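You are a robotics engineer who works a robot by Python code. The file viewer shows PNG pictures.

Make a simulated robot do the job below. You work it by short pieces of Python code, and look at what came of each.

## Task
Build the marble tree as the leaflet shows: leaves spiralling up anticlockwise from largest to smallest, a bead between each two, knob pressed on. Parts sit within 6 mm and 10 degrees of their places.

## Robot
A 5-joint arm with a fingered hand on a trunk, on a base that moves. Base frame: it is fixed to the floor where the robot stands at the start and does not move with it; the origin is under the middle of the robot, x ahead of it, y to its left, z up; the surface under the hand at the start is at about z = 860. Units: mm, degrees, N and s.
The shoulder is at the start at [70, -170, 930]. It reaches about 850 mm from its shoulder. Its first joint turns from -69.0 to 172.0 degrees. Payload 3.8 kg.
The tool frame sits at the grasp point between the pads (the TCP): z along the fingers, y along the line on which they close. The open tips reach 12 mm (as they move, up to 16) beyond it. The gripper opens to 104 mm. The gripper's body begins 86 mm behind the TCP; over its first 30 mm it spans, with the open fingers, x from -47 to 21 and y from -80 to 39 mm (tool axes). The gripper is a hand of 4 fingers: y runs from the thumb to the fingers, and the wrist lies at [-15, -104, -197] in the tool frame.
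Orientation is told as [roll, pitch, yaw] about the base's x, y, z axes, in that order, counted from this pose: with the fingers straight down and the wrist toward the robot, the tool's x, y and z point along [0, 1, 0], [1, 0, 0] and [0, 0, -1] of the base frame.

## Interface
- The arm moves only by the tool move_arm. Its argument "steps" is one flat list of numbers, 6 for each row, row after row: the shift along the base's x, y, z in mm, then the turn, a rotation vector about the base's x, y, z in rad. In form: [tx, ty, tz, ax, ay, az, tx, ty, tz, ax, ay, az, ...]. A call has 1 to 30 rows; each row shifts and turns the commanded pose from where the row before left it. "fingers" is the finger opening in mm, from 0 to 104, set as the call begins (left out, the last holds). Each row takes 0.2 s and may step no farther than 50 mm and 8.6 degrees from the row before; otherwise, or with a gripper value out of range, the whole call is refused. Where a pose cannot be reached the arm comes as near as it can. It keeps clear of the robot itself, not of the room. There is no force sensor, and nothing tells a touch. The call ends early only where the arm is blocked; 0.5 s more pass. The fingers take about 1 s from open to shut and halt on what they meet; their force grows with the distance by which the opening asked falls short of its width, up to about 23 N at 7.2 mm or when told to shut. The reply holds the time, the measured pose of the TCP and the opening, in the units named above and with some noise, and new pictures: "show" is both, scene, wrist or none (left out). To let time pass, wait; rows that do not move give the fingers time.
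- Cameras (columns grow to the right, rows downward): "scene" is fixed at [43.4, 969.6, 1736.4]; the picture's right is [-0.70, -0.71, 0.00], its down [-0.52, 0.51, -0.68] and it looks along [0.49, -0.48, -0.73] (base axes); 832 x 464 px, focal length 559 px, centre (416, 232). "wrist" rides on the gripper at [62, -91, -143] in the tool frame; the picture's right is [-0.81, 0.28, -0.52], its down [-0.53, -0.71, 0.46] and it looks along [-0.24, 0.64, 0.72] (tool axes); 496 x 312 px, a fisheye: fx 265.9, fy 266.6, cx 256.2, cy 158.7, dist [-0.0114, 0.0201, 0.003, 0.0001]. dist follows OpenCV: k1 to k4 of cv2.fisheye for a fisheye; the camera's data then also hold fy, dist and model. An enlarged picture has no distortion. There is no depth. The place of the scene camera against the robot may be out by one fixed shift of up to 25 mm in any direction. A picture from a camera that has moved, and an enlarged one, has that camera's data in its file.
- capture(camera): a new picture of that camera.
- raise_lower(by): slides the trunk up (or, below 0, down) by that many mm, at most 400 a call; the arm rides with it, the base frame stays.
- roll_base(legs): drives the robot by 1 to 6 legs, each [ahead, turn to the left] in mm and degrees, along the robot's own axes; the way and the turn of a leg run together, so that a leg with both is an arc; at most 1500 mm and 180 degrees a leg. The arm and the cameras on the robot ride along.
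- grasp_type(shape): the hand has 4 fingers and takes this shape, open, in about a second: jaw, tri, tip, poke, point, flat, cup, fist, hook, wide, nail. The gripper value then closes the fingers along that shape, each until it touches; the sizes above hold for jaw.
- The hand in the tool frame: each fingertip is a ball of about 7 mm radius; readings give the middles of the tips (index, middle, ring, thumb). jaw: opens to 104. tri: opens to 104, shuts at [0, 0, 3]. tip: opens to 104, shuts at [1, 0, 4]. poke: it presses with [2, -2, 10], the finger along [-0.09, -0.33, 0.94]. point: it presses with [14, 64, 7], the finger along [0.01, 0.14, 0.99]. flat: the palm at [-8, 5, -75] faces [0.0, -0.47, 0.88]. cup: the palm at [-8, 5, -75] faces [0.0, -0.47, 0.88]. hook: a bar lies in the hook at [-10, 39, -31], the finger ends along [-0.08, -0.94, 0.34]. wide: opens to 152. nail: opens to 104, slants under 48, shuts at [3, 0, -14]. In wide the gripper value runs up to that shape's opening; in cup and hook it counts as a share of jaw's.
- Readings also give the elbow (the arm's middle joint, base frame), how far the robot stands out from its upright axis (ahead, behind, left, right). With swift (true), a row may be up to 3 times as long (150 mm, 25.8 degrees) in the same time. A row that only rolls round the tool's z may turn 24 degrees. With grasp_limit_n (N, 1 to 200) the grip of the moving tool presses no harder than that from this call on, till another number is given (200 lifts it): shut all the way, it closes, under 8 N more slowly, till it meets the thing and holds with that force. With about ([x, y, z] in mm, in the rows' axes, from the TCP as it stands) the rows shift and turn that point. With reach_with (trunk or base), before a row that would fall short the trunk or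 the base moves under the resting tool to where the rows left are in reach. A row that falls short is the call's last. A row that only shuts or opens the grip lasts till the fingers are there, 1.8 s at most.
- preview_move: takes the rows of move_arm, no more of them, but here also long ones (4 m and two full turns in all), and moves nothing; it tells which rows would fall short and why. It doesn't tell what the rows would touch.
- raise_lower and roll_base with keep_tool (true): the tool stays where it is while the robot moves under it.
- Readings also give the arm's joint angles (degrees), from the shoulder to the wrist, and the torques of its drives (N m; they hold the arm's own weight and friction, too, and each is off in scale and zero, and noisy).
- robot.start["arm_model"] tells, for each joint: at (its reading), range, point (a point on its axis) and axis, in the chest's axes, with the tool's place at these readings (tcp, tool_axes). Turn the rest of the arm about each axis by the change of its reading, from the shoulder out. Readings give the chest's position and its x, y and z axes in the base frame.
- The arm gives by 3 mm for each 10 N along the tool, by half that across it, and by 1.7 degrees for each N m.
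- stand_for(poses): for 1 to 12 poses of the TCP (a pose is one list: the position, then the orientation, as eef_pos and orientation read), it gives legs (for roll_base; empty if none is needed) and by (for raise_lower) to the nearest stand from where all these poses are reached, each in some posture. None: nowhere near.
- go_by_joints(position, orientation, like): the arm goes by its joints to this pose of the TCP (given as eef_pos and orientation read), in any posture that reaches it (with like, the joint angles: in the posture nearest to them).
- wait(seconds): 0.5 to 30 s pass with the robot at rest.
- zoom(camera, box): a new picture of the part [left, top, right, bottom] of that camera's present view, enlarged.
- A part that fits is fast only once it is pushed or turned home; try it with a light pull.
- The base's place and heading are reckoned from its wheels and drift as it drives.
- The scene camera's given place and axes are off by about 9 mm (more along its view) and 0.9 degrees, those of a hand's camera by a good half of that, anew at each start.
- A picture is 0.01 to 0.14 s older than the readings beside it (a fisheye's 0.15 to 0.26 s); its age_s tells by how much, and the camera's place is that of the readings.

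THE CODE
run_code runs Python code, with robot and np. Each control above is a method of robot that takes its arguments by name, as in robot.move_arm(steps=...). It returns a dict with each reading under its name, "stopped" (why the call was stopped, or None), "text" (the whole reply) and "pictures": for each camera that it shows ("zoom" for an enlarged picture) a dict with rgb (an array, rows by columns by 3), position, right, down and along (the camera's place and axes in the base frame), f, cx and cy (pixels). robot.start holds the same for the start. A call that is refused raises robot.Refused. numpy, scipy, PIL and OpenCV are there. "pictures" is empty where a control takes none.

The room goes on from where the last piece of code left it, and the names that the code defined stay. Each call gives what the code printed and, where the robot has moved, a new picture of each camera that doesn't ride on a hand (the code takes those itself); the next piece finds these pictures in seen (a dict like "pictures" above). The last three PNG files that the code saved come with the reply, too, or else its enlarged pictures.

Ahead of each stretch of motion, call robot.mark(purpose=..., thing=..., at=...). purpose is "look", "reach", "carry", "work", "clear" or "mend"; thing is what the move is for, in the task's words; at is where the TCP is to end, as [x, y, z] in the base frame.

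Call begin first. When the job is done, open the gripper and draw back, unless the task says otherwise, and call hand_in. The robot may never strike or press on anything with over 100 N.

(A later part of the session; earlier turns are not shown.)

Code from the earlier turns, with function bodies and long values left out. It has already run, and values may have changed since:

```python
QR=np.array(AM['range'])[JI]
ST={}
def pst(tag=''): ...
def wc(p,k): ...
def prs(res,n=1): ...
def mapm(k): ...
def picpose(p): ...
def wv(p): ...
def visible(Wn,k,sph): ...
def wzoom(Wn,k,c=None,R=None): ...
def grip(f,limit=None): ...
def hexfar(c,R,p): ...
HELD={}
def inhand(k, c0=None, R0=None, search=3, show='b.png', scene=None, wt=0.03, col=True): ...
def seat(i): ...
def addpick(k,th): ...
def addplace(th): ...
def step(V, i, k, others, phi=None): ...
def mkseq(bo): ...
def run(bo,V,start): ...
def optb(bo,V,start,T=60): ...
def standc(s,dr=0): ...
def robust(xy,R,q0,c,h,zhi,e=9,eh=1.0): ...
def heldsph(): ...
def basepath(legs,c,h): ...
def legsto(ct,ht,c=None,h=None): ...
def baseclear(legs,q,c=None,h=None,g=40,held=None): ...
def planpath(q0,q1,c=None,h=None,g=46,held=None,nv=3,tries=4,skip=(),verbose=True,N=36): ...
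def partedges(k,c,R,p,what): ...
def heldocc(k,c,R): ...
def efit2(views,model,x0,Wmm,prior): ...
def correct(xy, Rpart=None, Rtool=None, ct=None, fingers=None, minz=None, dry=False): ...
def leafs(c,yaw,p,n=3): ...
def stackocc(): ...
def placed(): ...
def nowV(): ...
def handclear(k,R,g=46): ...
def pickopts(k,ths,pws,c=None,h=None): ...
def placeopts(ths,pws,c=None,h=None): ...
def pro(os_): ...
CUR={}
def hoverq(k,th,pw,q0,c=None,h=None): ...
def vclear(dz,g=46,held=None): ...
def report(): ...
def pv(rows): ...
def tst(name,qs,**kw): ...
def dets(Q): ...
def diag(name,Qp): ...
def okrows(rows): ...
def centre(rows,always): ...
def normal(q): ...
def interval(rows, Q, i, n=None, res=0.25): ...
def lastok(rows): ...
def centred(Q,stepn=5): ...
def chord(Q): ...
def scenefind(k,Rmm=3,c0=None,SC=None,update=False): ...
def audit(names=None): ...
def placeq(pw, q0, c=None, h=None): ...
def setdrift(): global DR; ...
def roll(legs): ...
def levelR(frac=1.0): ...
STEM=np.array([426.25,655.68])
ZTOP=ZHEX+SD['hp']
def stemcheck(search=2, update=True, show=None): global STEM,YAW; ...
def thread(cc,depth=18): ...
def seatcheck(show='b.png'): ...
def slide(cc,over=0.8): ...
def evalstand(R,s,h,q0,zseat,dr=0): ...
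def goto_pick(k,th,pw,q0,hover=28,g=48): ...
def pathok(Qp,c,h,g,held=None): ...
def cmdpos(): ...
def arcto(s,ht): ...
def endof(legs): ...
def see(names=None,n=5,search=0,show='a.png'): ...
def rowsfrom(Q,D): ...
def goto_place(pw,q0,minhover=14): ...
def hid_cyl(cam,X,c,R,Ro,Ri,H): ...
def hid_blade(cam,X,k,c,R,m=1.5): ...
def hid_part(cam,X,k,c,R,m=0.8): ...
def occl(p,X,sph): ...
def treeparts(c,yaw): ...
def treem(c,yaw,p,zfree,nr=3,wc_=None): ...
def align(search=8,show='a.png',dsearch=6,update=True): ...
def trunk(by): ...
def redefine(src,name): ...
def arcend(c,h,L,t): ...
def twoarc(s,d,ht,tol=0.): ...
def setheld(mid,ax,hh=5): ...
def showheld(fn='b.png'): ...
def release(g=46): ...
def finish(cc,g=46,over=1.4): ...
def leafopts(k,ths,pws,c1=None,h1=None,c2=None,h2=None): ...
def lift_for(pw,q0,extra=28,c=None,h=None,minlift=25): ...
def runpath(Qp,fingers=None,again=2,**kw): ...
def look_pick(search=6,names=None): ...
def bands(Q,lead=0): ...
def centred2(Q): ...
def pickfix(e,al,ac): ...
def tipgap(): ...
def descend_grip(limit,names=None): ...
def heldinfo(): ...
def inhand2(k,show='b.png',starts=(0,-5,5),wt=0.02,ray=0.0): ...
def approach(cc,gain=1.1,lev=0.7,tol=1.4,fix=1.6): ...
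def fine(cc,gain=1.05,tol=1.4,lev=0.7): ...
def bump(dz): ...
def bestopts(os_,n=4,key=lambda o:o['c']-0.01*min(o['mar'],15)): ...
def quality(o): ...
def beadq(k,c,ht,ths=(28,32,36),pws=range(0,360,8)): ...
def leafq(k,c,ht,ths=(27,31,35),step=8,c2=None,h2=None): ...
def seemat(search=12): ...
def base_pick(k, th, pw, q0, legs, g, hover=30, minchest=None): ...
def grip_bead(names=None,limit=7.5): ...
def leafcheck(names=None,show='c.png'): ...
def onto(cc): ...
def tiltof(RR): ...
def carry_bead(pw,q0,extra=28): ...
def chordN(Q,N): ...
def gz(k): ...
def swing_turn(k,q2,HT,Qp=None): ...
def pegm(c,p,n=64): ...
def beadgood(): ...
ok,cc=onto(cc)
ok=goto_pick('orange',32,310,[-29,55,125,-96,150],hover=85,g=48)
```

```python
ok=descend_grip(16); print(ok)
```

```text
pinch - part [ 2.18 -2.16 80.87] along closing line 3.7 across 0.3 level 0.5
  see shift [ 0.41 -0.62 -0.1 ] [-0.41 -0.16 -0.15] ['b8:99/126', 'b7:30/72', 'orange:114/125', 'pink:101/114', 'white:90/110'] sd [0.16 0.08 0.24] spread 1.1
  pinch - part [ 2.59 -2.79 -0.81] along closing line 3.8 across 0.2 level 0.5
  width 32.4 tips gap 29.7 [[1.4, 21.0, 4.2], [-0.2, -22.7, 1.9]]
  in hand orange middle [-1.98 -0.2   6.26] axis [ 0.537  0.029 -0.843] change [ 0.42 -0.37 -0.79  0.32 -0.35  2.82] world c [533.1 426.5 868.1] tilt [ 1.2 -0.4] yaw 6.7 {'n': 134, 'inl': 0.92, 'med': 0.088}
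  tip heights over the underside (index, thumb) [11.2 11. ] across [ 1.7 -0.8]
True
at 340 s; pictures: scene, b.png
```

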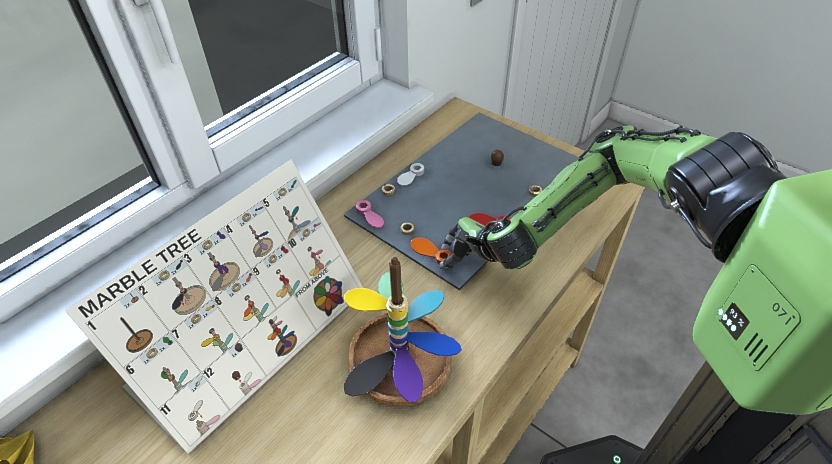

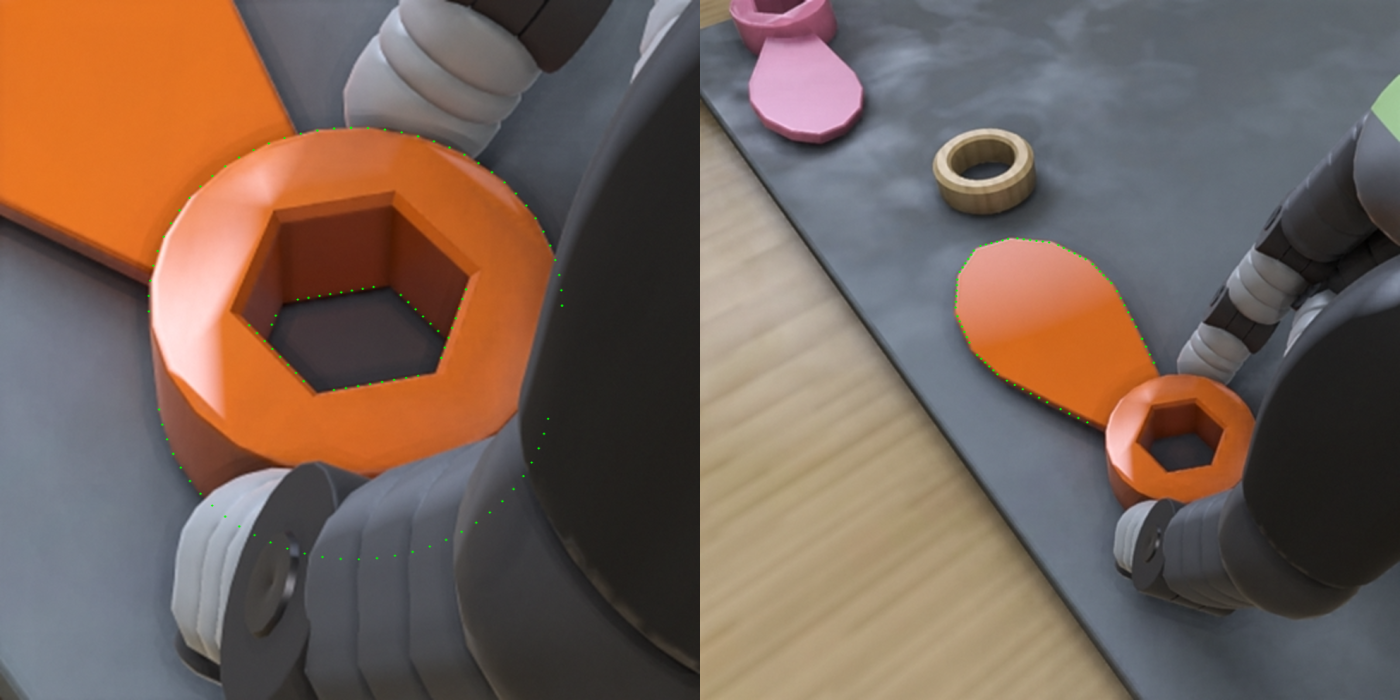

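```python
def carry_leaf(q0,extra=30):
    k=HELD['k']; q2=lift_for(None,q0,extra=extra); old=HELD['R'][:,2].copy()
    inhand(k,search=2,wt=0.05,wz=0.3); heldinfo(); ch=np.degrees(np.linalg.norm(old-HELD['R'][:,2]))
    q2,zc,Rt=placeq(None,q2); mar=np.minimum(q2-QR[:,0],QR[:,1]-q2).min(); print('  margin %.1f'%mar)
    if ch>4.5 or not 26<tipgap()<32 or mar<5: print('  CHECK',ch); return False,None
    if not goto_place(None,q2): return False,None
    pst(); cc,RR=align(search=8); heldinfo(); return True,cc
ok,cc=carry_leaf([-40,119,129,-33,159])
```

```text
place q [-38.8 118.  131.8 -36.8 159.6] chest 1417 now 1279
  lifted 168, tips gap 29.4
  in hand orange middle [-1.46 -0.7   4.96] axis [ 0.568  0.021 -0.823] change [-0.82  0.38  1.37 -1.71  1.32 -0.97] world c [ 532.5  426.5 1037.8] tilt [2.6 1.2] yaw 5.7 {'n': 127, 'inl': 0.84, 'med': 0.097}
  tip heights over the underside (index, thumb) [8.7 9.3] across [0.2 0.5]
  margin 13.5
  place q [-37.5 114.5 130.5 -33.4 157.2] hover 30
  path 13 rows, 300 mm (straight 286), worst penalty 0.0 {'table': (149, 0.0), 'wall': (129, 0.24), 'parts': (146, 0.0), 'stem': (19, 1.0), 'tree': (90, 0.37)}
  moved 13 rows [-0.1  0.5 -0.8] ['mean 0.7 slope 1.1 sd 0.9 chord 0.18 Nz 0.2'] q err [-0.3  1.   0.  -0.1  0.8]
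 t 345.5 tcp [ 423.1  641.1 1190.9] psi 32.3 th 34.3 lev 1.1 q [-37.8 115.5 130.5 -33.5 158. ] chest [ -49.9  359.9 1445.5] h 60.18 g 29.9 | fk err [-0.1  1.1 -0.2] [ 0.1 -0.1  0.1] stopped None
  align: search [-1.8 -0.4 -0.3] (677/641) hand shift [-2.   0.5  2.2] [ 0.49 -0.18  0.42] in-hand change [-0.2  0.5  0.6] [ 0.5 -0.4  0.3] ['shub:77/78', 'whub:67/68', 'wstem:154/204', 'sblade:66/68', 'wblade:66/68']
  part - stem xy [-0.78  0.81] underside over peg top 32.1 tilt [-0.4 -0.2] yaw off 0.3 sd [0.17 0.15 0.24 0.2  0.36]
  tip heights over the underside (index, thumb) [9.2 9.9] across [0.1 0.4]
at 346 s; pictures: scene, b.png, a.png
```

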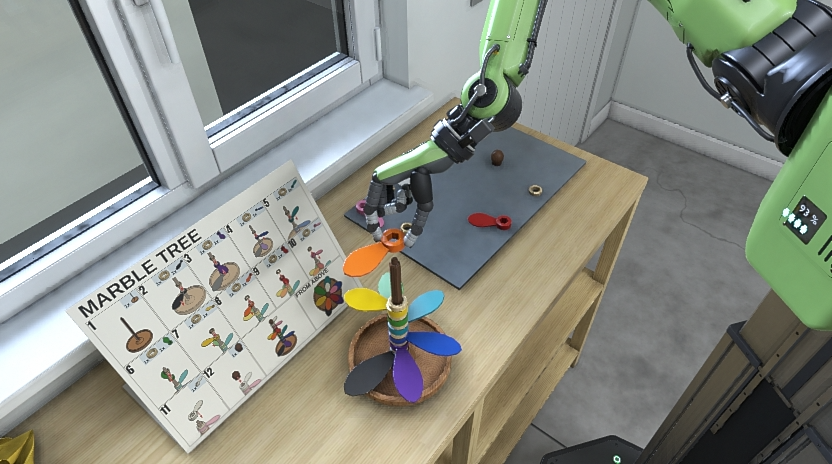

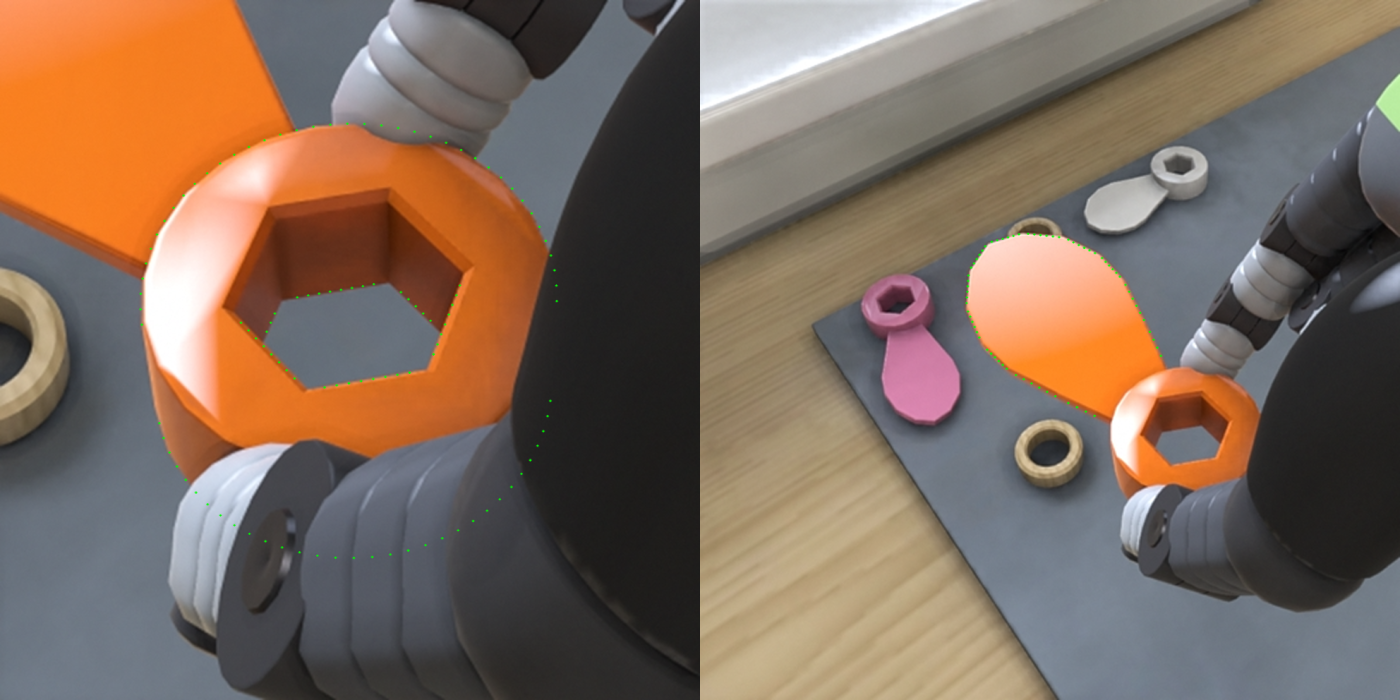

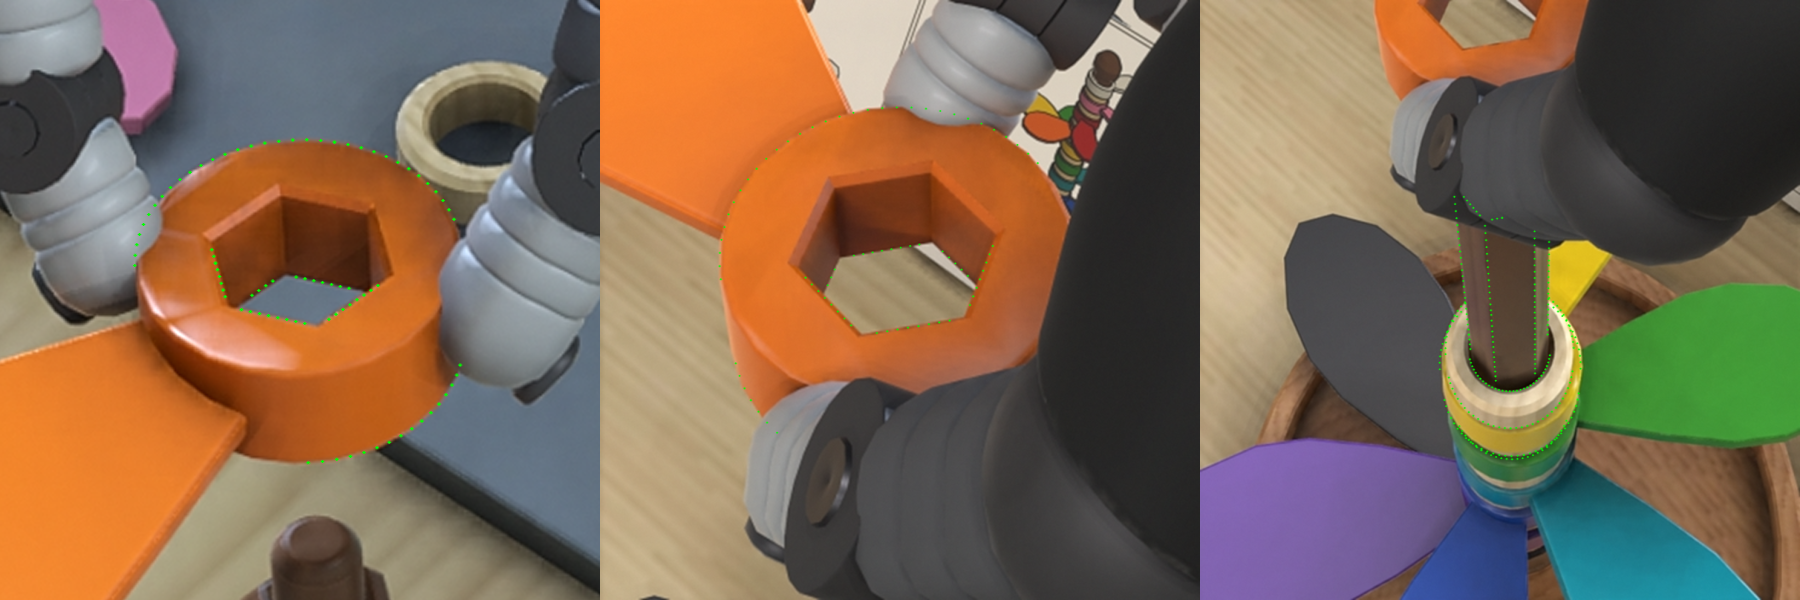

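```python
ok,cc=onto(cc)
```

```text
drift [ 8.95 11.05  0.43] base s,d,h 373 8 60.6 residual [-1.3  0.4  2.2]
  align: peg at -0.4 (47 of 50) search [-0.4 -0.1  0.2] (772/526) hand shift [ 0.3 -0.   0.4] [ 0.5  -0.55  0.52] in-hand change [0. 0. 0.] [-0.2 -0.2  0.1] ['shub:68/78', 'whub:65/66', 'wstem:140/166', 'sblade:49/56', 'wblade:67/68', 'wpeg:9/9']
  part - stem xy [-0.47  0.78] underside over peg top 2.4 tilt [-0.7 -0. ] yaw off 0.5 sd [0.14 0.09 0.16 0.24 0.38]
  align: peg at -1.0 (157 of 160) search [-1.  -0.2 -0. ] (1140/524) hand shift [ 0.7  0.3 -1.1] [ 0.21 -0.32  0.22] in-hand change [-0.  -0.6 -1.3] [-0.4  0.1 -0.4] ['shub:30/34', 'whub:41/45', 'wstem:146/185', 'sblade:31/32', 'wblade:65/68', 'wpeg:32/32']
  part - stem xy [0.11 0.05] underside over peg top -29.2 tilt [-0.5  0.4] yaw off 0.1 sd [0.1  0.08 0.14 0.28 0.62]
  threaded slip 1.5 tilt 0.7 [8.78 5.24 0.17 0.24 0.15]
at 348 s; pictures: scene, a.png
```

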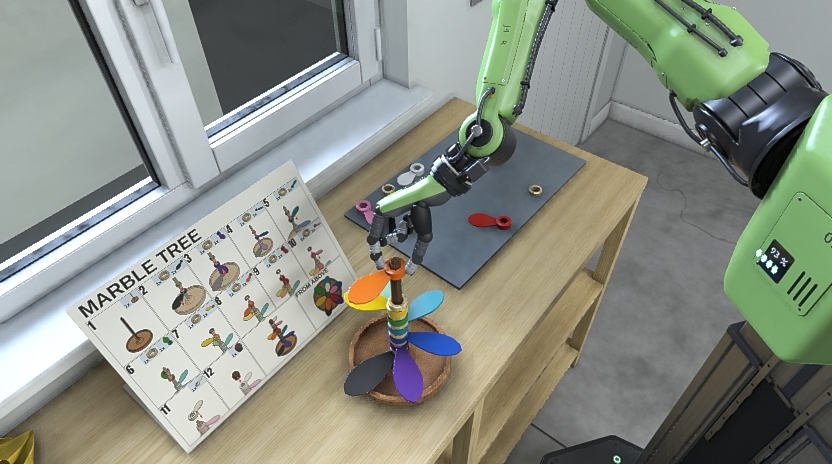

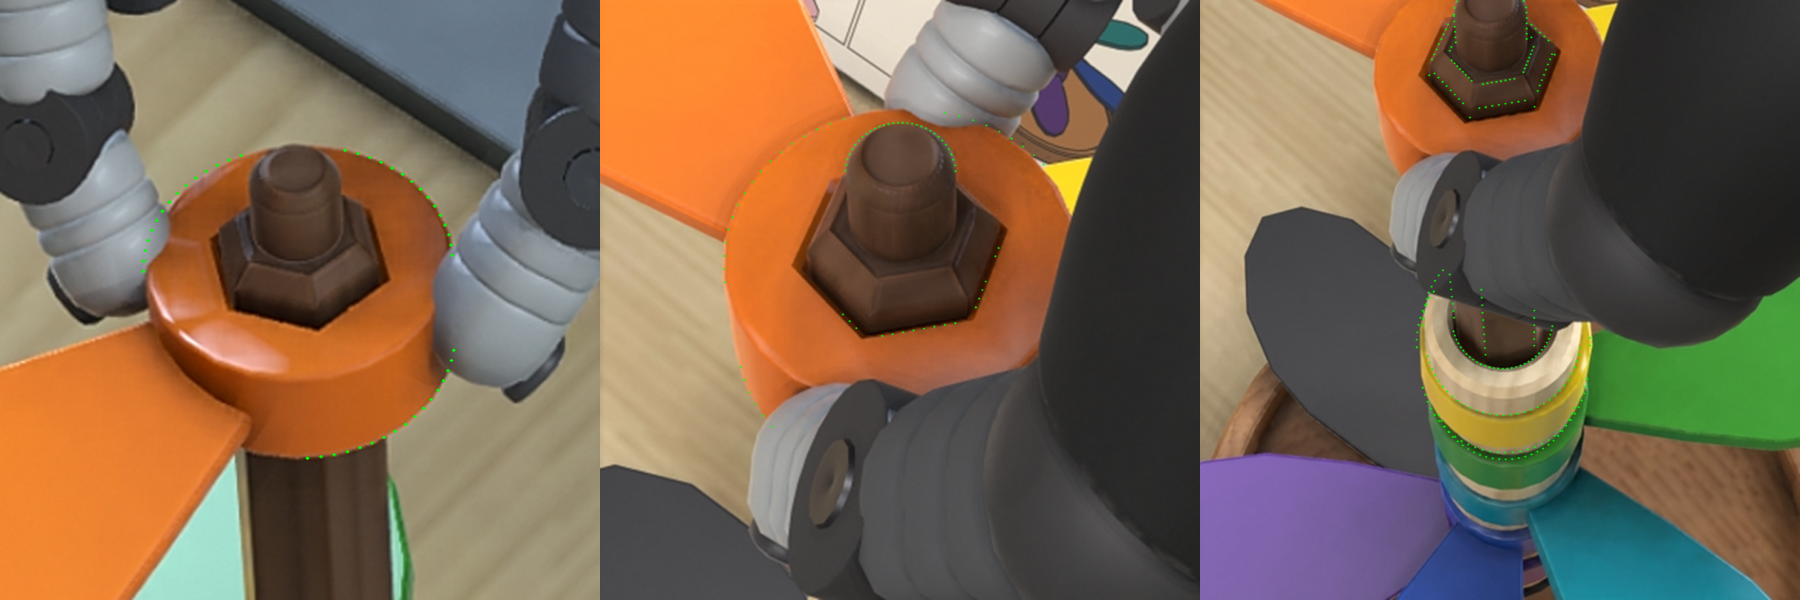

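```python
ok=finish(cc,48,over=0.8)
audit()
pro(sorted([o for o in pickopts('b8',[26,29],range(0,360,6)) if o['z']>1150],key=quality)[:14])
print(); pro(sorted([o for o in placeopts([22,26,29],range(24,100,6)) if o['z']>1150],key=quality)[:8])
```

```text
{'table': (180, 1.0), 'wall': (194, 1.0), 'parts': (315, 1.0), 'stem': (8, 0.0), 'tree': (2, 1.0)}
  slid [ 423.6  639.8 1058.7] [ 8.99  5.25 -0.08  0.1   0.13] 27.8
  gap over seat 0.56 [0.16 0.14] ['s:41/41']
  gap over seat 0.38 [0.15 0.12] ['s:51/54']
  stem moved by [ 0.18 -0.2   0.58] ['s:116/134']
  stack top 1063.5
  audit: red 0.4 (71%), pink 0.2 (95%), white 0.6 (83%), b2 0.1 (84%), b7 0.3 (85%), b8 2.9 (9%)
  th 26 psi 306 [ -9.  45.  86. -76. 131.] z 1371 c 0.65 mar 39 hc 46
  th 29 psi 306 [-11.  47.  90. -76. 135.] z 1356 c 0.66 mar 37 hc 46
  th 26 psi 312 [-11.  45.  85. -69. 128.] z 1383 c 0.67 mar 44 hc 43
  th 29 psi 312 [-14.  47.  89. -69. 133.] z 1367 c 0.67 mar 39 hc 43
  th 29 psi 300 [ -9.  46.  90. -83. 137.] z 1344 c 0.69 mar 32 hc 49
  th 29 psi 318 [-16.  48.  87. -62. 130.] z 1377 c 0.69 mar 42 hc 40
  th 26 psi 300 [ -6.  44.  87. -83. 134.] z 1359 c 0.69 mar 32 hc 49
  th 26 psi 318 [-13.  45.  83. -62. 125.] z 1395 c 0.70 mar 47 hc 40
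  th 29 psi 324 [-18.  48.  85. -54. 127.] z 1389 c 0.74 mar 45 hc 37
  th 26 psi 324 [-14.  45.  81. -54. 122.] z 1408 c 0.75 mar 50 hc 37
  th 26 psi 36 [-46.  86.  71.  23. 121.] z 1280 c 0.75 mar 20 hc 9
  th 26 psi 30 [-46.  84.  74.  16. 124.] z 1293 c 0.75 mar 20 hc 9
  th 29 psi 294 [ -6.  46.  91. -90. 139.] z 1331 c 0.76 mar 25 hc 46
  th 26 psi 294 [ -3.  44.  87. -89. 136.] z 1346 c 0.76 mar 26 hc 46

  th 22 psi 42 [-44. 129. 126. -30. 157.] z 1448 c 0.67 mar 15 
  th 29 psi 36 [-41. 122. 128. -31. 159.] z 1435 c 0.70 mar 13 
  th 22 psi 48 [-42. 126. 124. -23. 150.] z 1443 c 0.71 mar 20 
  th 26 psi 42 [-41. 123. 126. -26. 155.] z 1439 c 0.71 mar 17 
  th 29 psi 42 [-39. 120. 126. -24. 153.] z 1434 c 0.78 mar 18 
  th 22 psi 54 [-40. 124. 122. -16. 144.] z 1438 c 0.79 mar 22 
  th 26 psi 48 [-40. 121. 123. -19. 148.] z 1436 c 0.80 mar 21 
  th 26 psi 36 [-43. 127. 128. -34. 162.] z 1443 c 0.70 mar 10
at 352 s; pictures: scene, b.png
```

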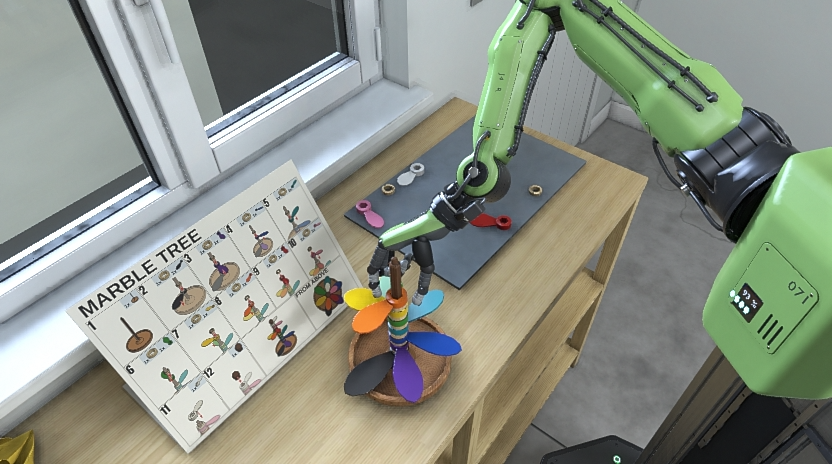

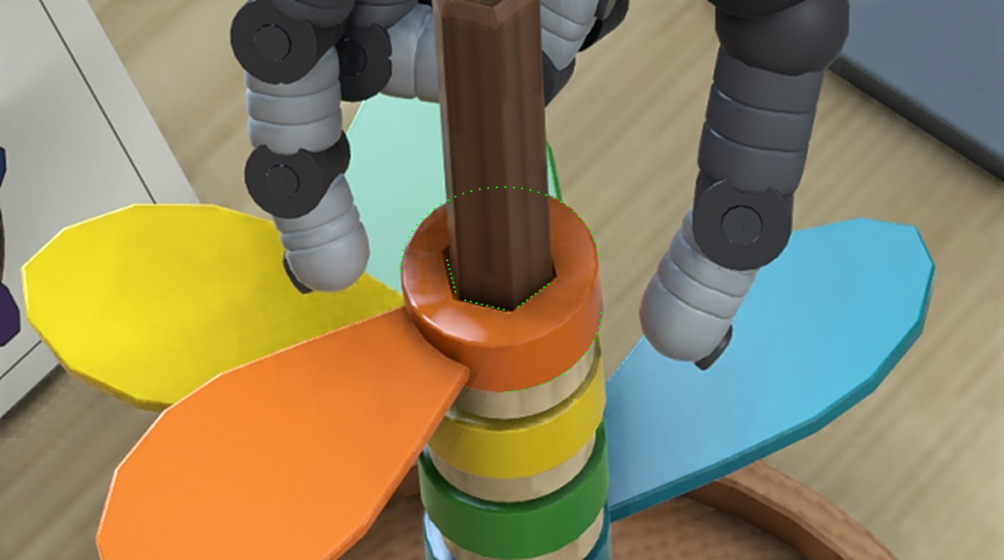

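```python
CUR['th']=26
ok=goto_pick('b8',26,324,[-14,45,81,-54,122],hover=28,g=44)
if ok: pst(); e,al,ac=look_pick()
```

```text
hover q [-13.9  45.4  80.6 -54.3 121.9] trunk by 121
{'table': (180, 0.0), 'wall': (195, 0.0), 'parts': (314, 0.0), 'stem': (10, 0.0), 'tree': (5, 0.0)}
  path 13 rows, 439 mm (straight 421), worst penalty 0.2 {'table': (30, 1.0), 'wall': (113, 0.66), 'parts': (23, 1.0), 'stem': (28, 0.0), 'tree': (71, 0.55)}
  moved 14 rows [ 0.  -0.6 -0.5] ['mean -0.5 slope 0.6 sd 0.8 chord 0.10 Nz -0.0'] q err [ 0.4 -0.4 -0.8  0.7 -0.4]
 t 356.9 tcp [642.8 402.9 905.1] psi -36.3 th 25.9 lev -0.3 q [-13.5  45.   79.8 -53.6 121.5] chest [ -51.2  360.7 1435.1] h 60.18 g 43.9 | fk err [ 0.1 -2.3 -0.1] [-0.1  0.1 -0. ] stopped None
  see shift [ 1.22 -2.19 -1.8 ] [ 0.05 -0.26 -0.19] ['b7:114/128', 'pink:115/125', 'b8:63/63'] sd [0.13 0.09 0.32] spread 0.9
  drift [ 8.78 11.05  0.38] base s,d,h 374 7 60.6 residual [ 1.  -1.6 -1.8]
  target vs map [ 0.1 -0.  -0.2] on mat [ 0. -0.] yaw 0.0 {'n': 63, 'inl': 1.0, 'med': 0.029}
  pinch - part [ 1.72 -0.73 22.61] along closing line 1.8 across 0.4 level -0.1
at 357 s; pictures: scene, a.png, b.png
```

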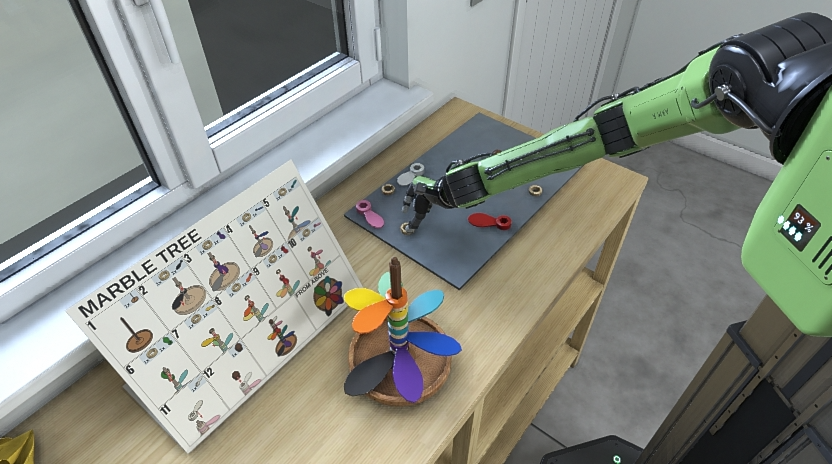

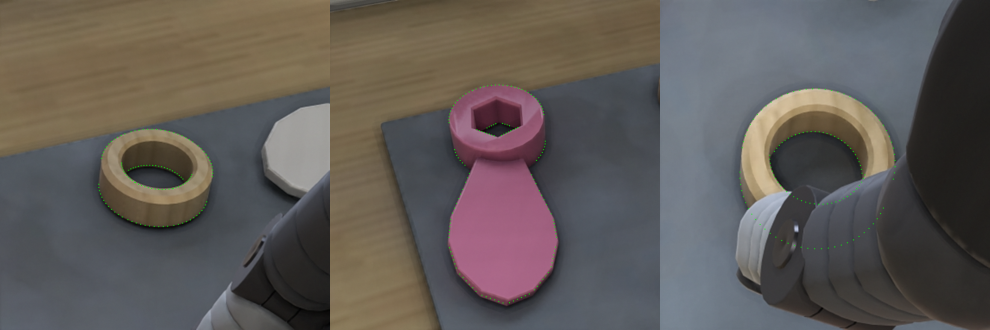

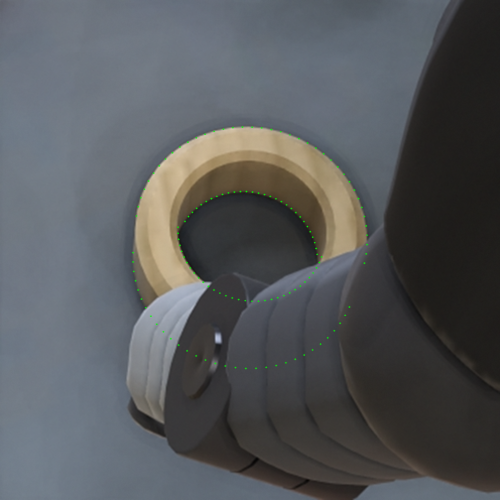

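```python
ok=grip_bead(); print(ok)
if ok and beadgood(): ok,cc=carry_bead(44,[-41,122,125,-24,153])
else: print('CHECK GRIP')
```

```text
pinch - part [ 1.72 -0.73 22.61] along closing line 1.8 across 0.4 level -0.1
  see shift [0.51 0.09 0.55] [-0.08 -0.13 -0.19] ['b7:89/124', 'pink:115/118', 'b8:83/83', 'white:34/55'] sd [0.15 0.07 0.27] spread 1.9
  pinch - part [ 2.23 -0.65 -0.35] along closing line 2.2 across 0.8 level 0.1
  width 26.7 tips gap 25.9 [[1.8, 20.0, 4.1], [0.1, -19.9, 3.7]]
  in hand b8 middle [-1.9   0.24  5.92] axis [ 0.439  0.02  -0.898] change [ 0.39 -0.02 -0.13  0.61  0.94  0.  ] world c [651.  418.5 869.2] tilt [ 0.9 -0.6] yaw 0.0 {'n': 80, 'inl': 0.94, 'med': 0.04}
  tip heights over the underside (index, thumb) [8.7 7.5] across [2.5 0.8]
True
  place q [-39.8 121.7 126.5 -25.5 151.2] chest 1425 now 1411
  lifted 43, tips gap 25.9
  in hand b8 middle [-1.65  0.51  6.13] axis [ 0.439  0.01  -0.898] change [-0.01 -0.06 -0.07 -0.31 -0.49  0.  ] world c [651.4 418.5 911.9] tilt [ 0.4 -0.3] yaw 0.0 {'n': 77, 'inl': 0.95, 'med': 0.031}
  tip heights over the underside (index, thumb) [8.5 7.7] across [2.2 0.5]
  place q [-40.2 122.  126.2 -25.2 151.5] hover 25
  path 14 rows, 439 mm (straight 415), worst penalty 0.1 {'table': (33, 0.0), 'wall': (110, 0.28), 'parts': (47, 0.0), 'stem': (14, 1.0), 'tree': (78, 0.5)}
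  moved 14 rows [ 0.6  0.5 -0.9] ['mean -0.3 slope -0.2 sd 0.7 chord 0.20 Nz -0.4'] q err [ 0.  -0.1 -0.1 -0.   0.2]
 t 363.4 tcp [ 422.2  640.2 1184.6] psi 43.4 th 26.2 lev 0.6 q [-40.2 121.9 126.1 -25.2 151.7] chest [ -50.3  360.2 1453.1] h 60.18 g 25.5 | fk err [-0.5 -0.7 -0.2] [-0.   0.   0.1] stopped None
  align: search [ 0.9 -0.5 -0.4] (471/425) hand shift [ 0.8  0.8 -0.2] [ 0.31  0.17 -0.04] in-hand change [ 0.8 -0.  -0.2] [1.6 0.2 0. ] ['shub:120/121', 'whub:74/79', 'wstem:95/112']
  part - stem xy [1.05 1.2 ] underside over peg top 25.2 tilt [ 0.3 -1.7]  sd [0.22 0.19 0.31 0.5  0.45]
  tip heights over the underside (index, thumb) [7.7 8.5] across [1.7 1. ]
at 363 s; pictures: scene, b.png, a.png
```

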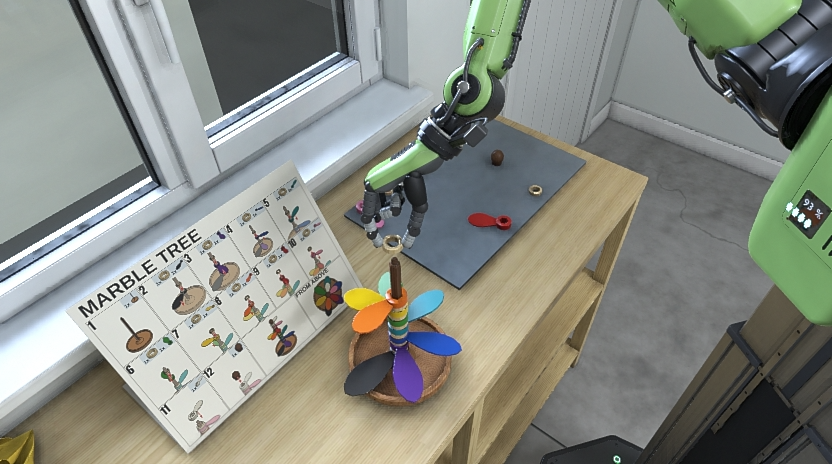

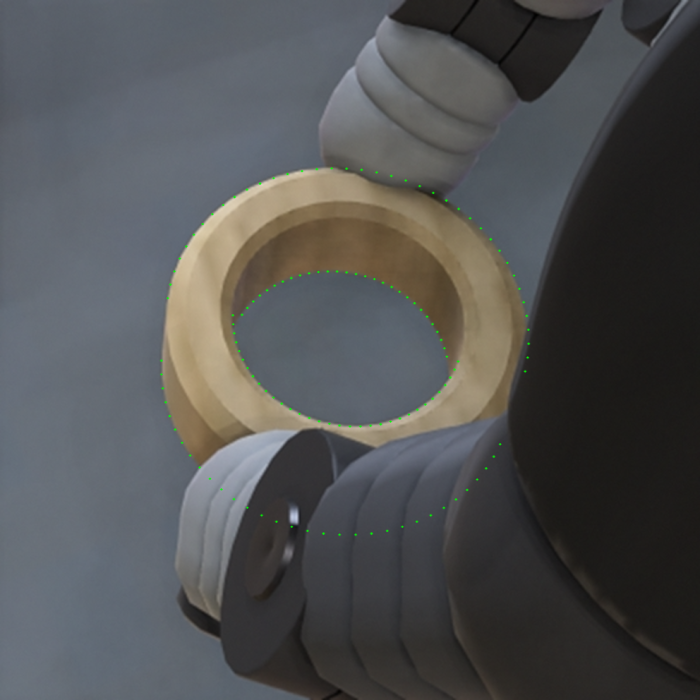

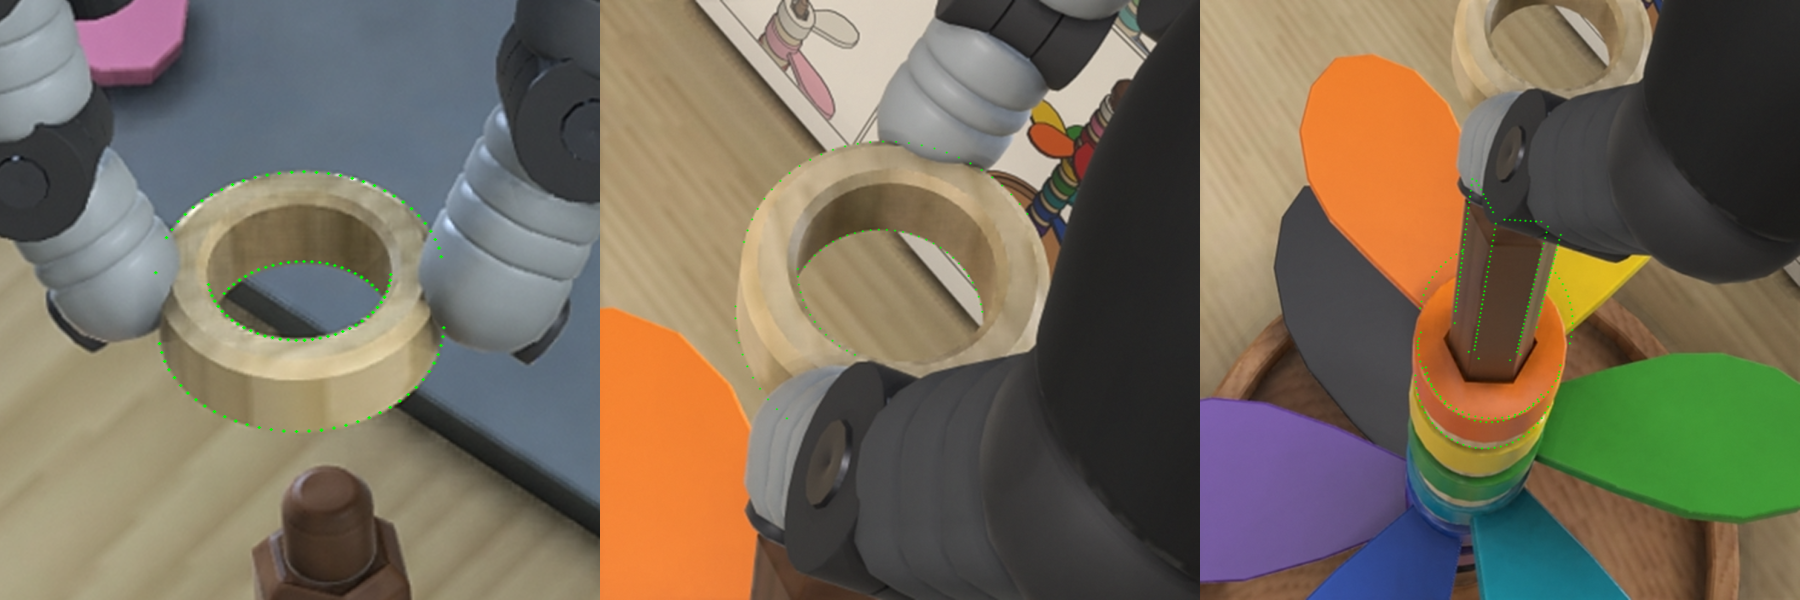

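```python
trunk(-(cc[2]-ZTOP-3)); cc,RR=align(search=3,dsearch=5)
ok=np.linalg.norm(cc[:2]-STEM)<1.25 and tiltof(RR)<4.5
if not ok and -6<cc[2]-ZTOP<12 and np.linalg.norm(cc[:2]-STEM)<4.5: ok,cc=fine(cc,gain=1.0,tol=1.5)
if ok: ok,cc=thread(cc)
```

```text
align: peg at -1.7 (58 of 60) search [-1.7 -0.   0.3] (784/498) hand shift [-0.6  1.9  1.1] [-0.01 -0.14  0.11] in-hand change [ 0.2 -0.4 -0.4] [-0.4  0.   0. ] ['shub:120/122', 'whub:67/75', 'wstem:147/171', 'wpeg:9/10']
  part - stem xy [0.2  2.79] underside over peg top 4.6 tilt [ 0.3 -1.3]  sd [0.12 0.09 0.16 0.51 0.48]
  correct by [-0.2  -2.79] [-0. -0. -0.] dz -3.1 q [-40.5 121.1 126.  -25.  150.8] margin 18.0
  moved 1 rows [0. 0. 0.] [] q err [ 0.1 -0.2 -0.  -0.1 -0.2]
  align: peg at -1.8 (116 of 135) search [-1.8 -0.1 -0.3] (1007/471) hand shift [-1.3 -0.2  2.1] [ 0.22 -0.15  0.  ] in-hand change [-0.2  0.4  0.5] [-0.1  0.3  0. ] ['shub:117/120', 'whub:75/80', 'wstem:154/171', 'wpeg:27/27']
  part - stem xy [-0.2  -0.72] underside over peg top 2.5 tilt [ 0.6 -1.2]  sd [0.1  0.08 0.13 0.5  0.45]
  align: peg at 0.2 (50 of 160) search [ 0.2 -0.  -0. ] (710/428) hand shift [-0.4  0.4  0. ] [ 0.2  -0.15 -0.01] in-hand change [-0.4  0.   0.5] [ 0.4 -0.8  0. ] ['shub:63/66', 'whub:38/39', 'wstem:171/187', 'wpeg:28/29']
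  part - stem xy [-0.5  -0.42] underside over peg top -29.7 tilt [-0.2 -1.6]  sd [0.09 0.08 0.15 0.93 0.7 ]
  threaded slip 0.6 tilt 1.7 [ 9.37  4.65 -0.11  0.02  0.09]
at 367 s; pictures: scene, a.png
```

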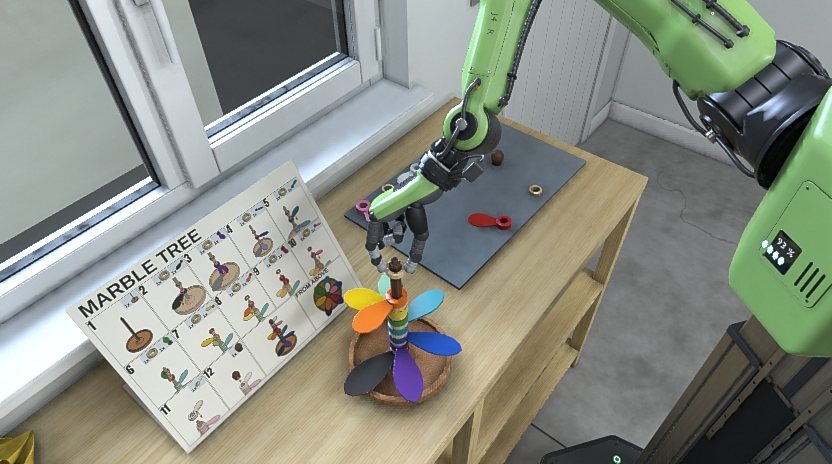

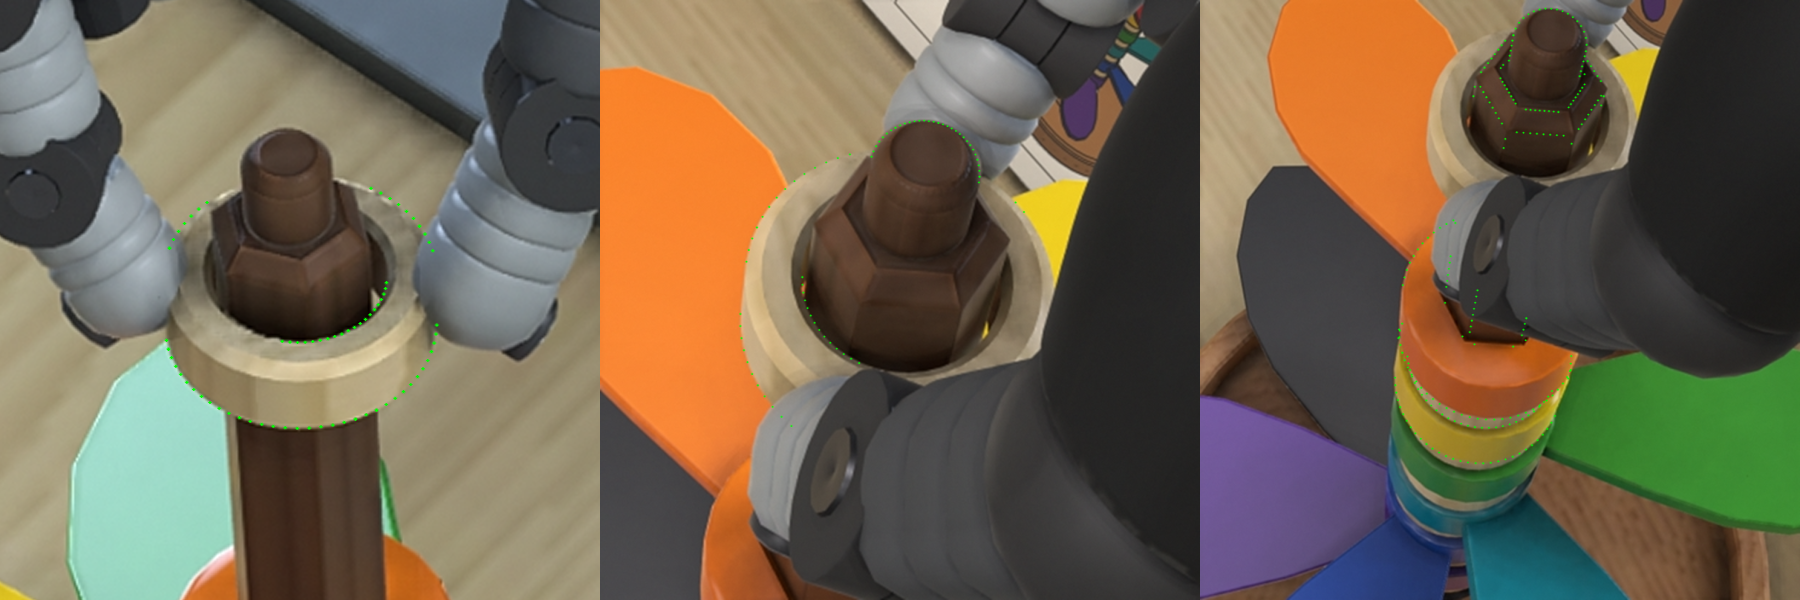

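```python
ok=finish(cc,46,over=0.6)
audit()
_=leafopts('red',[18,21,24,27],range(276,304,5))
```

```text
{'table': (193, 1.0), 'wall': (201, 1.0), 'parts': (344, 1.0), 'stem': (4, 0.0), 'tree': (0, 1.0)}
  slid [ 420.9  639.  1074. ] [ 9.62  4.59 -0.16 -0.03  0.07] 25.5
  gap over seat -0.73 [-0.39 -0.48] ['s:67/73']
  gap over seat -1.00 [-0.19 -0.27] ['s:79/81']
  stem moved by [ 0.13 -0.17  0.04] ['s:120/132']
  stack top 1072.7
  audit: red 0.4 (84%), pink 0.4 (79%), white 0.5 (84%), b2 0.1 (83%), b7 0.3 (88%)
  th 21 al 96 pick psi 296 [-41.  46.  99. -75. 157.] z 1436 c 0.68 mar 14 hc 75 | place psi 52 [-41. 126. 123. -19. 146.] z 1442 c 0.75 mar 20
  th 21 al 91 pick psi 301 [-45.  50. 103. -73. 158.] z 1422 c 0.70 mar 13 hc 73 | place psi 57 [-40. 125. 121. -13. 142.] z 1438 c 0.81 mar 22
  th 24 al 106 pick psi 286 [-36.  43.  98. -82. 163.] z 1437 c 0.69 mar 9 hc 74 | place psi 42 [-42. 126. 126. -28. 155.] z 1444 c 0.68 mar 16
  th 24 al 101 pick psi 291 [-41.  46. 101. -80. 163.] z 1424 c 0.67 mar 8 hc 74 | place psi 47 [-41. 124. 124. -22. 150.] z 1441 c 0.74 mar 19
  th 24 al 96 pick psi 296 [-45.  50. 105. -77. 164.] z 1411 c 0.67 mar 7 hc 74 | place psi 52 [-40. 123. 122. -16. 145.] z 1437 c 0.81 mar 21
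  th 24 al 91 pick psi 301 [-50.  55. 108. -75. 167.] z 1396 c 0.79 mar 5 hc 72 | place psi 57 [-39. 122. 120. -10. 141.] z 1432 c 0.87 mar 23
at 369 s; pictures: scene, b.png
```

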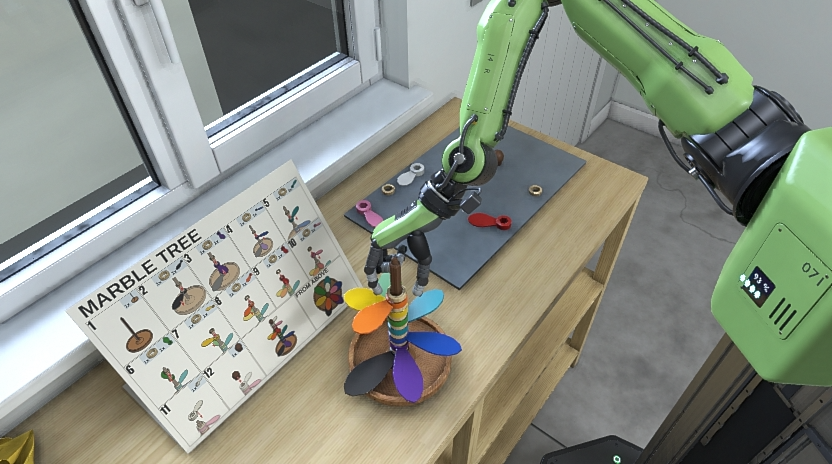

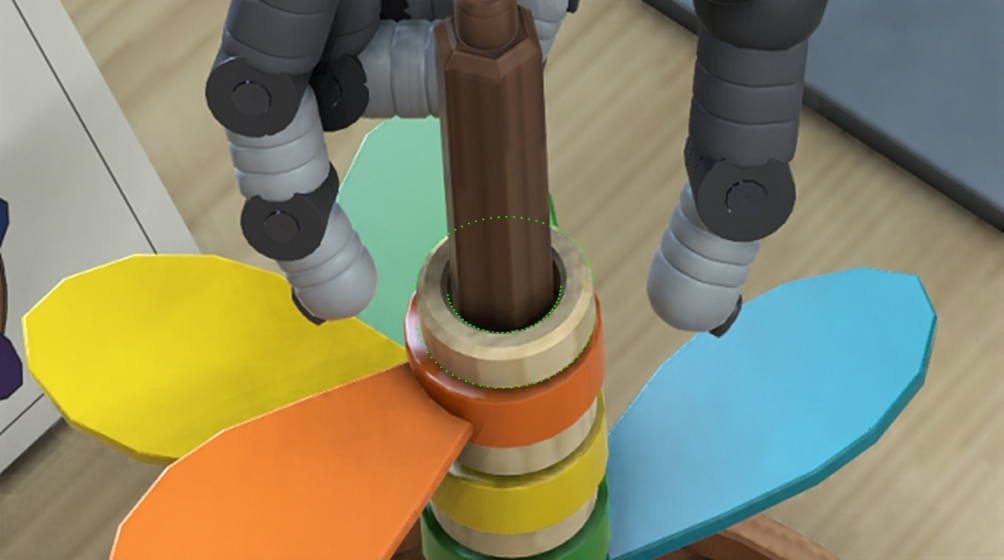

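```python
CUR['th']=22
ok=goto_pick('red',22,294,[-41,46,100,-77,160],hover=28,g=48)
if ok: pst(); e,al,ac=look_pick()
```

```text
hover q [-40.3  45.9  99.8 -77.  159.3] trunk by 118
{'table': (192, 0.0), 'wall': (201, 0.0), 'parts': (343, 0.0), 'stem': (9, 0.0), 'tree': (5, 0.0)}
  path 16 rows, 498 mm (straight 488), worst penalty 0.1 {'table': (32, 1.0), 'wall': (177, 0.42), 'parts': (21, 1.0), 'stem': (30, 0.07), 'tree': (73, 0.21)}
  moved 17 rows [-0.7  0.2 -0.8] ['mean -0.5 slope 0.3 sd 0.5 chord -0.14 Nz -0.1'] q err [ 0.3 -0.4 -0.4  0.2 -0.4]
 t 374.9 tcp [499.4 244.7 909.5] psi -66.5 th 21.8 lev -0.1 q [-40.   45.5  99.4 -76.8 158.9] chest [ -50.9  361.3 1463.2] h 60.18 g 45.7 | fk err [ 0.2 -0.7 -0.9] [ 0. -0. -0.] stopped None
  see shift [ 0.73 -2.3  -0.85] [-0.44 -0.19 -0.  ] ['b7:87/109', 'white:106/120', 'red:92/99'] sd [0.13 0.3  0.58] spread 1.9
  drift [ 8.92 10.66  0.39] base s,d,h 374 8 60.6 residual [ 0.6 -1.9 -0.8]
  target vs map [-0.1  0.2  0.6] on mat [-0. -0.] yaw 0.1 {'n': 99, 'inl': 0.98, 'med': 0.091}
  pinch - part [-0.26 -2.02 26.63] along closing line 1.9 across -1.1 level 0.4
at 375 s; pictures: scene, a.png, b.png
```

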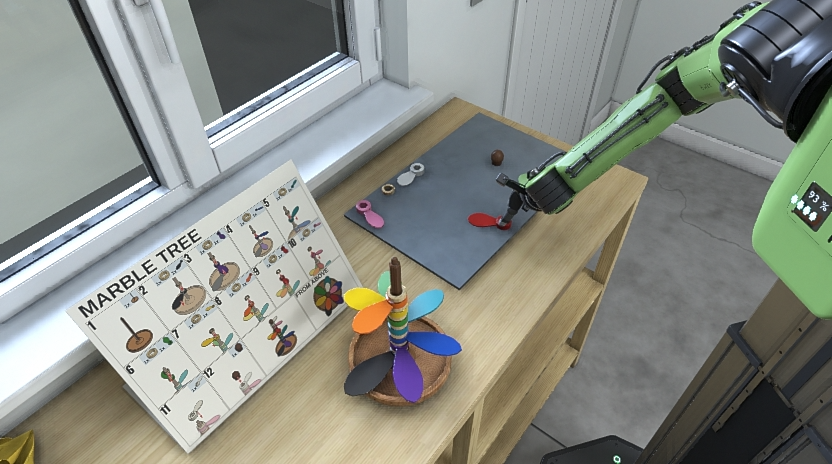

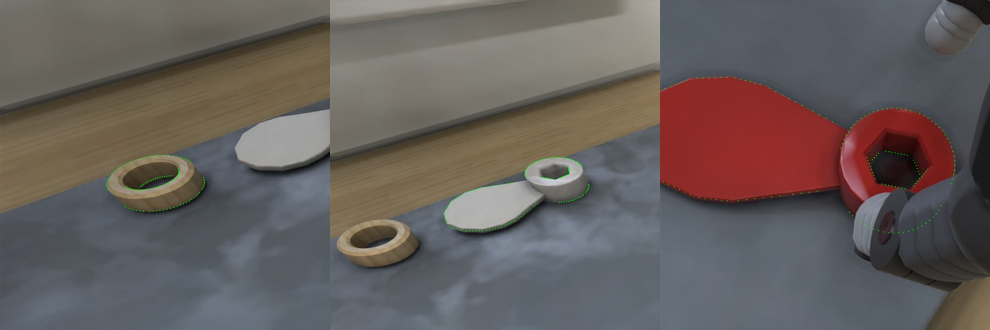

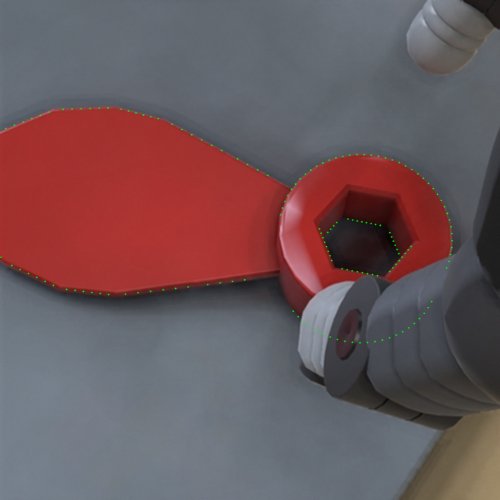

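```python
ok=descend_grip(16); print(ok)
if ok:
    a_=HELD['R'][:,2]; acr=((ST['tips'][[0,3]]-HELD['c'])@np.cross(a_,[0,1,0])).mean()
    if abs(acr)<3.3: ok,cc=carry_leaf([-41,124,123,-19,147])
    else: print('CHECK GRIP',acr)
```

```text
pinch - part [-0.26 -2.02 26.63] along closing line 1.9 across -1.1 level 0.4
  see shift [ 0.24 -0.14 -0.37] [-0.52 -0.29 -0.05] ['b7:91/104', 'red:106/110', 'white:97/114'] sd [0.15 0.28 0.5 ] spread 4.0
  pinch - part [-0.02 -2.16 -1.07] along closing line 2.0 across -0.9 level 0.5
  width 27.4 tips gap 28.8 [[0.2, 18.1, 4.4], [-0.2, -24.7, 2.7]]
  in hand red middle [ 1.08 -2.87  5.96] axis [ 0.403 -0.004 -0.915] change [-0.19  0.26  0.36 -1.32 -0.17  2.48] world c [509.  260.7 869.3] tilt [1.6 1.5] yaw 34.6 {'n': 130, 'inl': 0.95, 'med': 0.08}
  tip heights over the underside (index, thumb) [8.  9.6] across [-1.4 -2.5]
True
  place q [-41.  124.4 123.5 -20.9 150. ] chest 1432 now 1437
  lifted 26, tips gap 29.0
  in hand red middle [ 0.94 -2.51  6.63] axis [ 0.405 -0.007 -0.914] change [-0.03 -0.44 -0.67 -0.21  0.04  0.48] world c [509.3 260.4 894.1] tilt [1.6 1.7] yaw 35.0 {'n': 130, 'inl': 0.99, 'med': 0.068}
  tip heights over the underside (index, thumb) [ 9.4 10.3] across [-1.  -2.6]
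  margin 20.4
  place q [-41.2 124.4 123.6 -21.2 150.4] hover 27
  path 17 rows, 545 mm (straight 491), worst penalty 0.1 {'table': (7, 0.0), 'wall': (142, 0.38), 'parts': (87, 0.0), 'stem': (16, 1.0), 'tree': (54, 0.49)}
  moved 18 rows [0.1 0.3 0.1] ['mean 0.3 slope 0.4 sd 0.5 chord -0.25 Nz -0.4'] q err [ 0.4 -0.5  0.   0.4 -0.5]
 t 382.3 tcp [ 425.9  641.4 1187.1] psi 47.2 th 24.2 lev -0.3 q [-40.8 123.9 123.6 -20.8 149.9] chest [ -50.9  360.7 1459.7] h 60.18 g 27.0 | fk err [ 0.7 -1.4 -1.6] [-0.1  0.1  0. ] stopped None
  align: search [-1.8 -0.9  0.6] (512/475) hand shift [ 0.1  1.3 -0.7] [ 0.96 -0.89 -0.09] in-hand change [ 1.1 -0.9 -1.3] [-0.4 -0.9 -0.2] ['shub:72/78', 'whub:60/63', 'wstem:192/220', 'sblade:58/59', 'wblade:59/63']
  part - stem xy [-0.71  1.51] underside over peg top 27.5 tilt [-0.7  0.1] yaw off 0.2 sd [0.15 0.15 0.23 0.37 0.25]
  tip heights over the underside (index, thumb) [8.1 8.9] across [-1.6 -2.4]
at 382 s; pictures: scene, b.png, a.png
```

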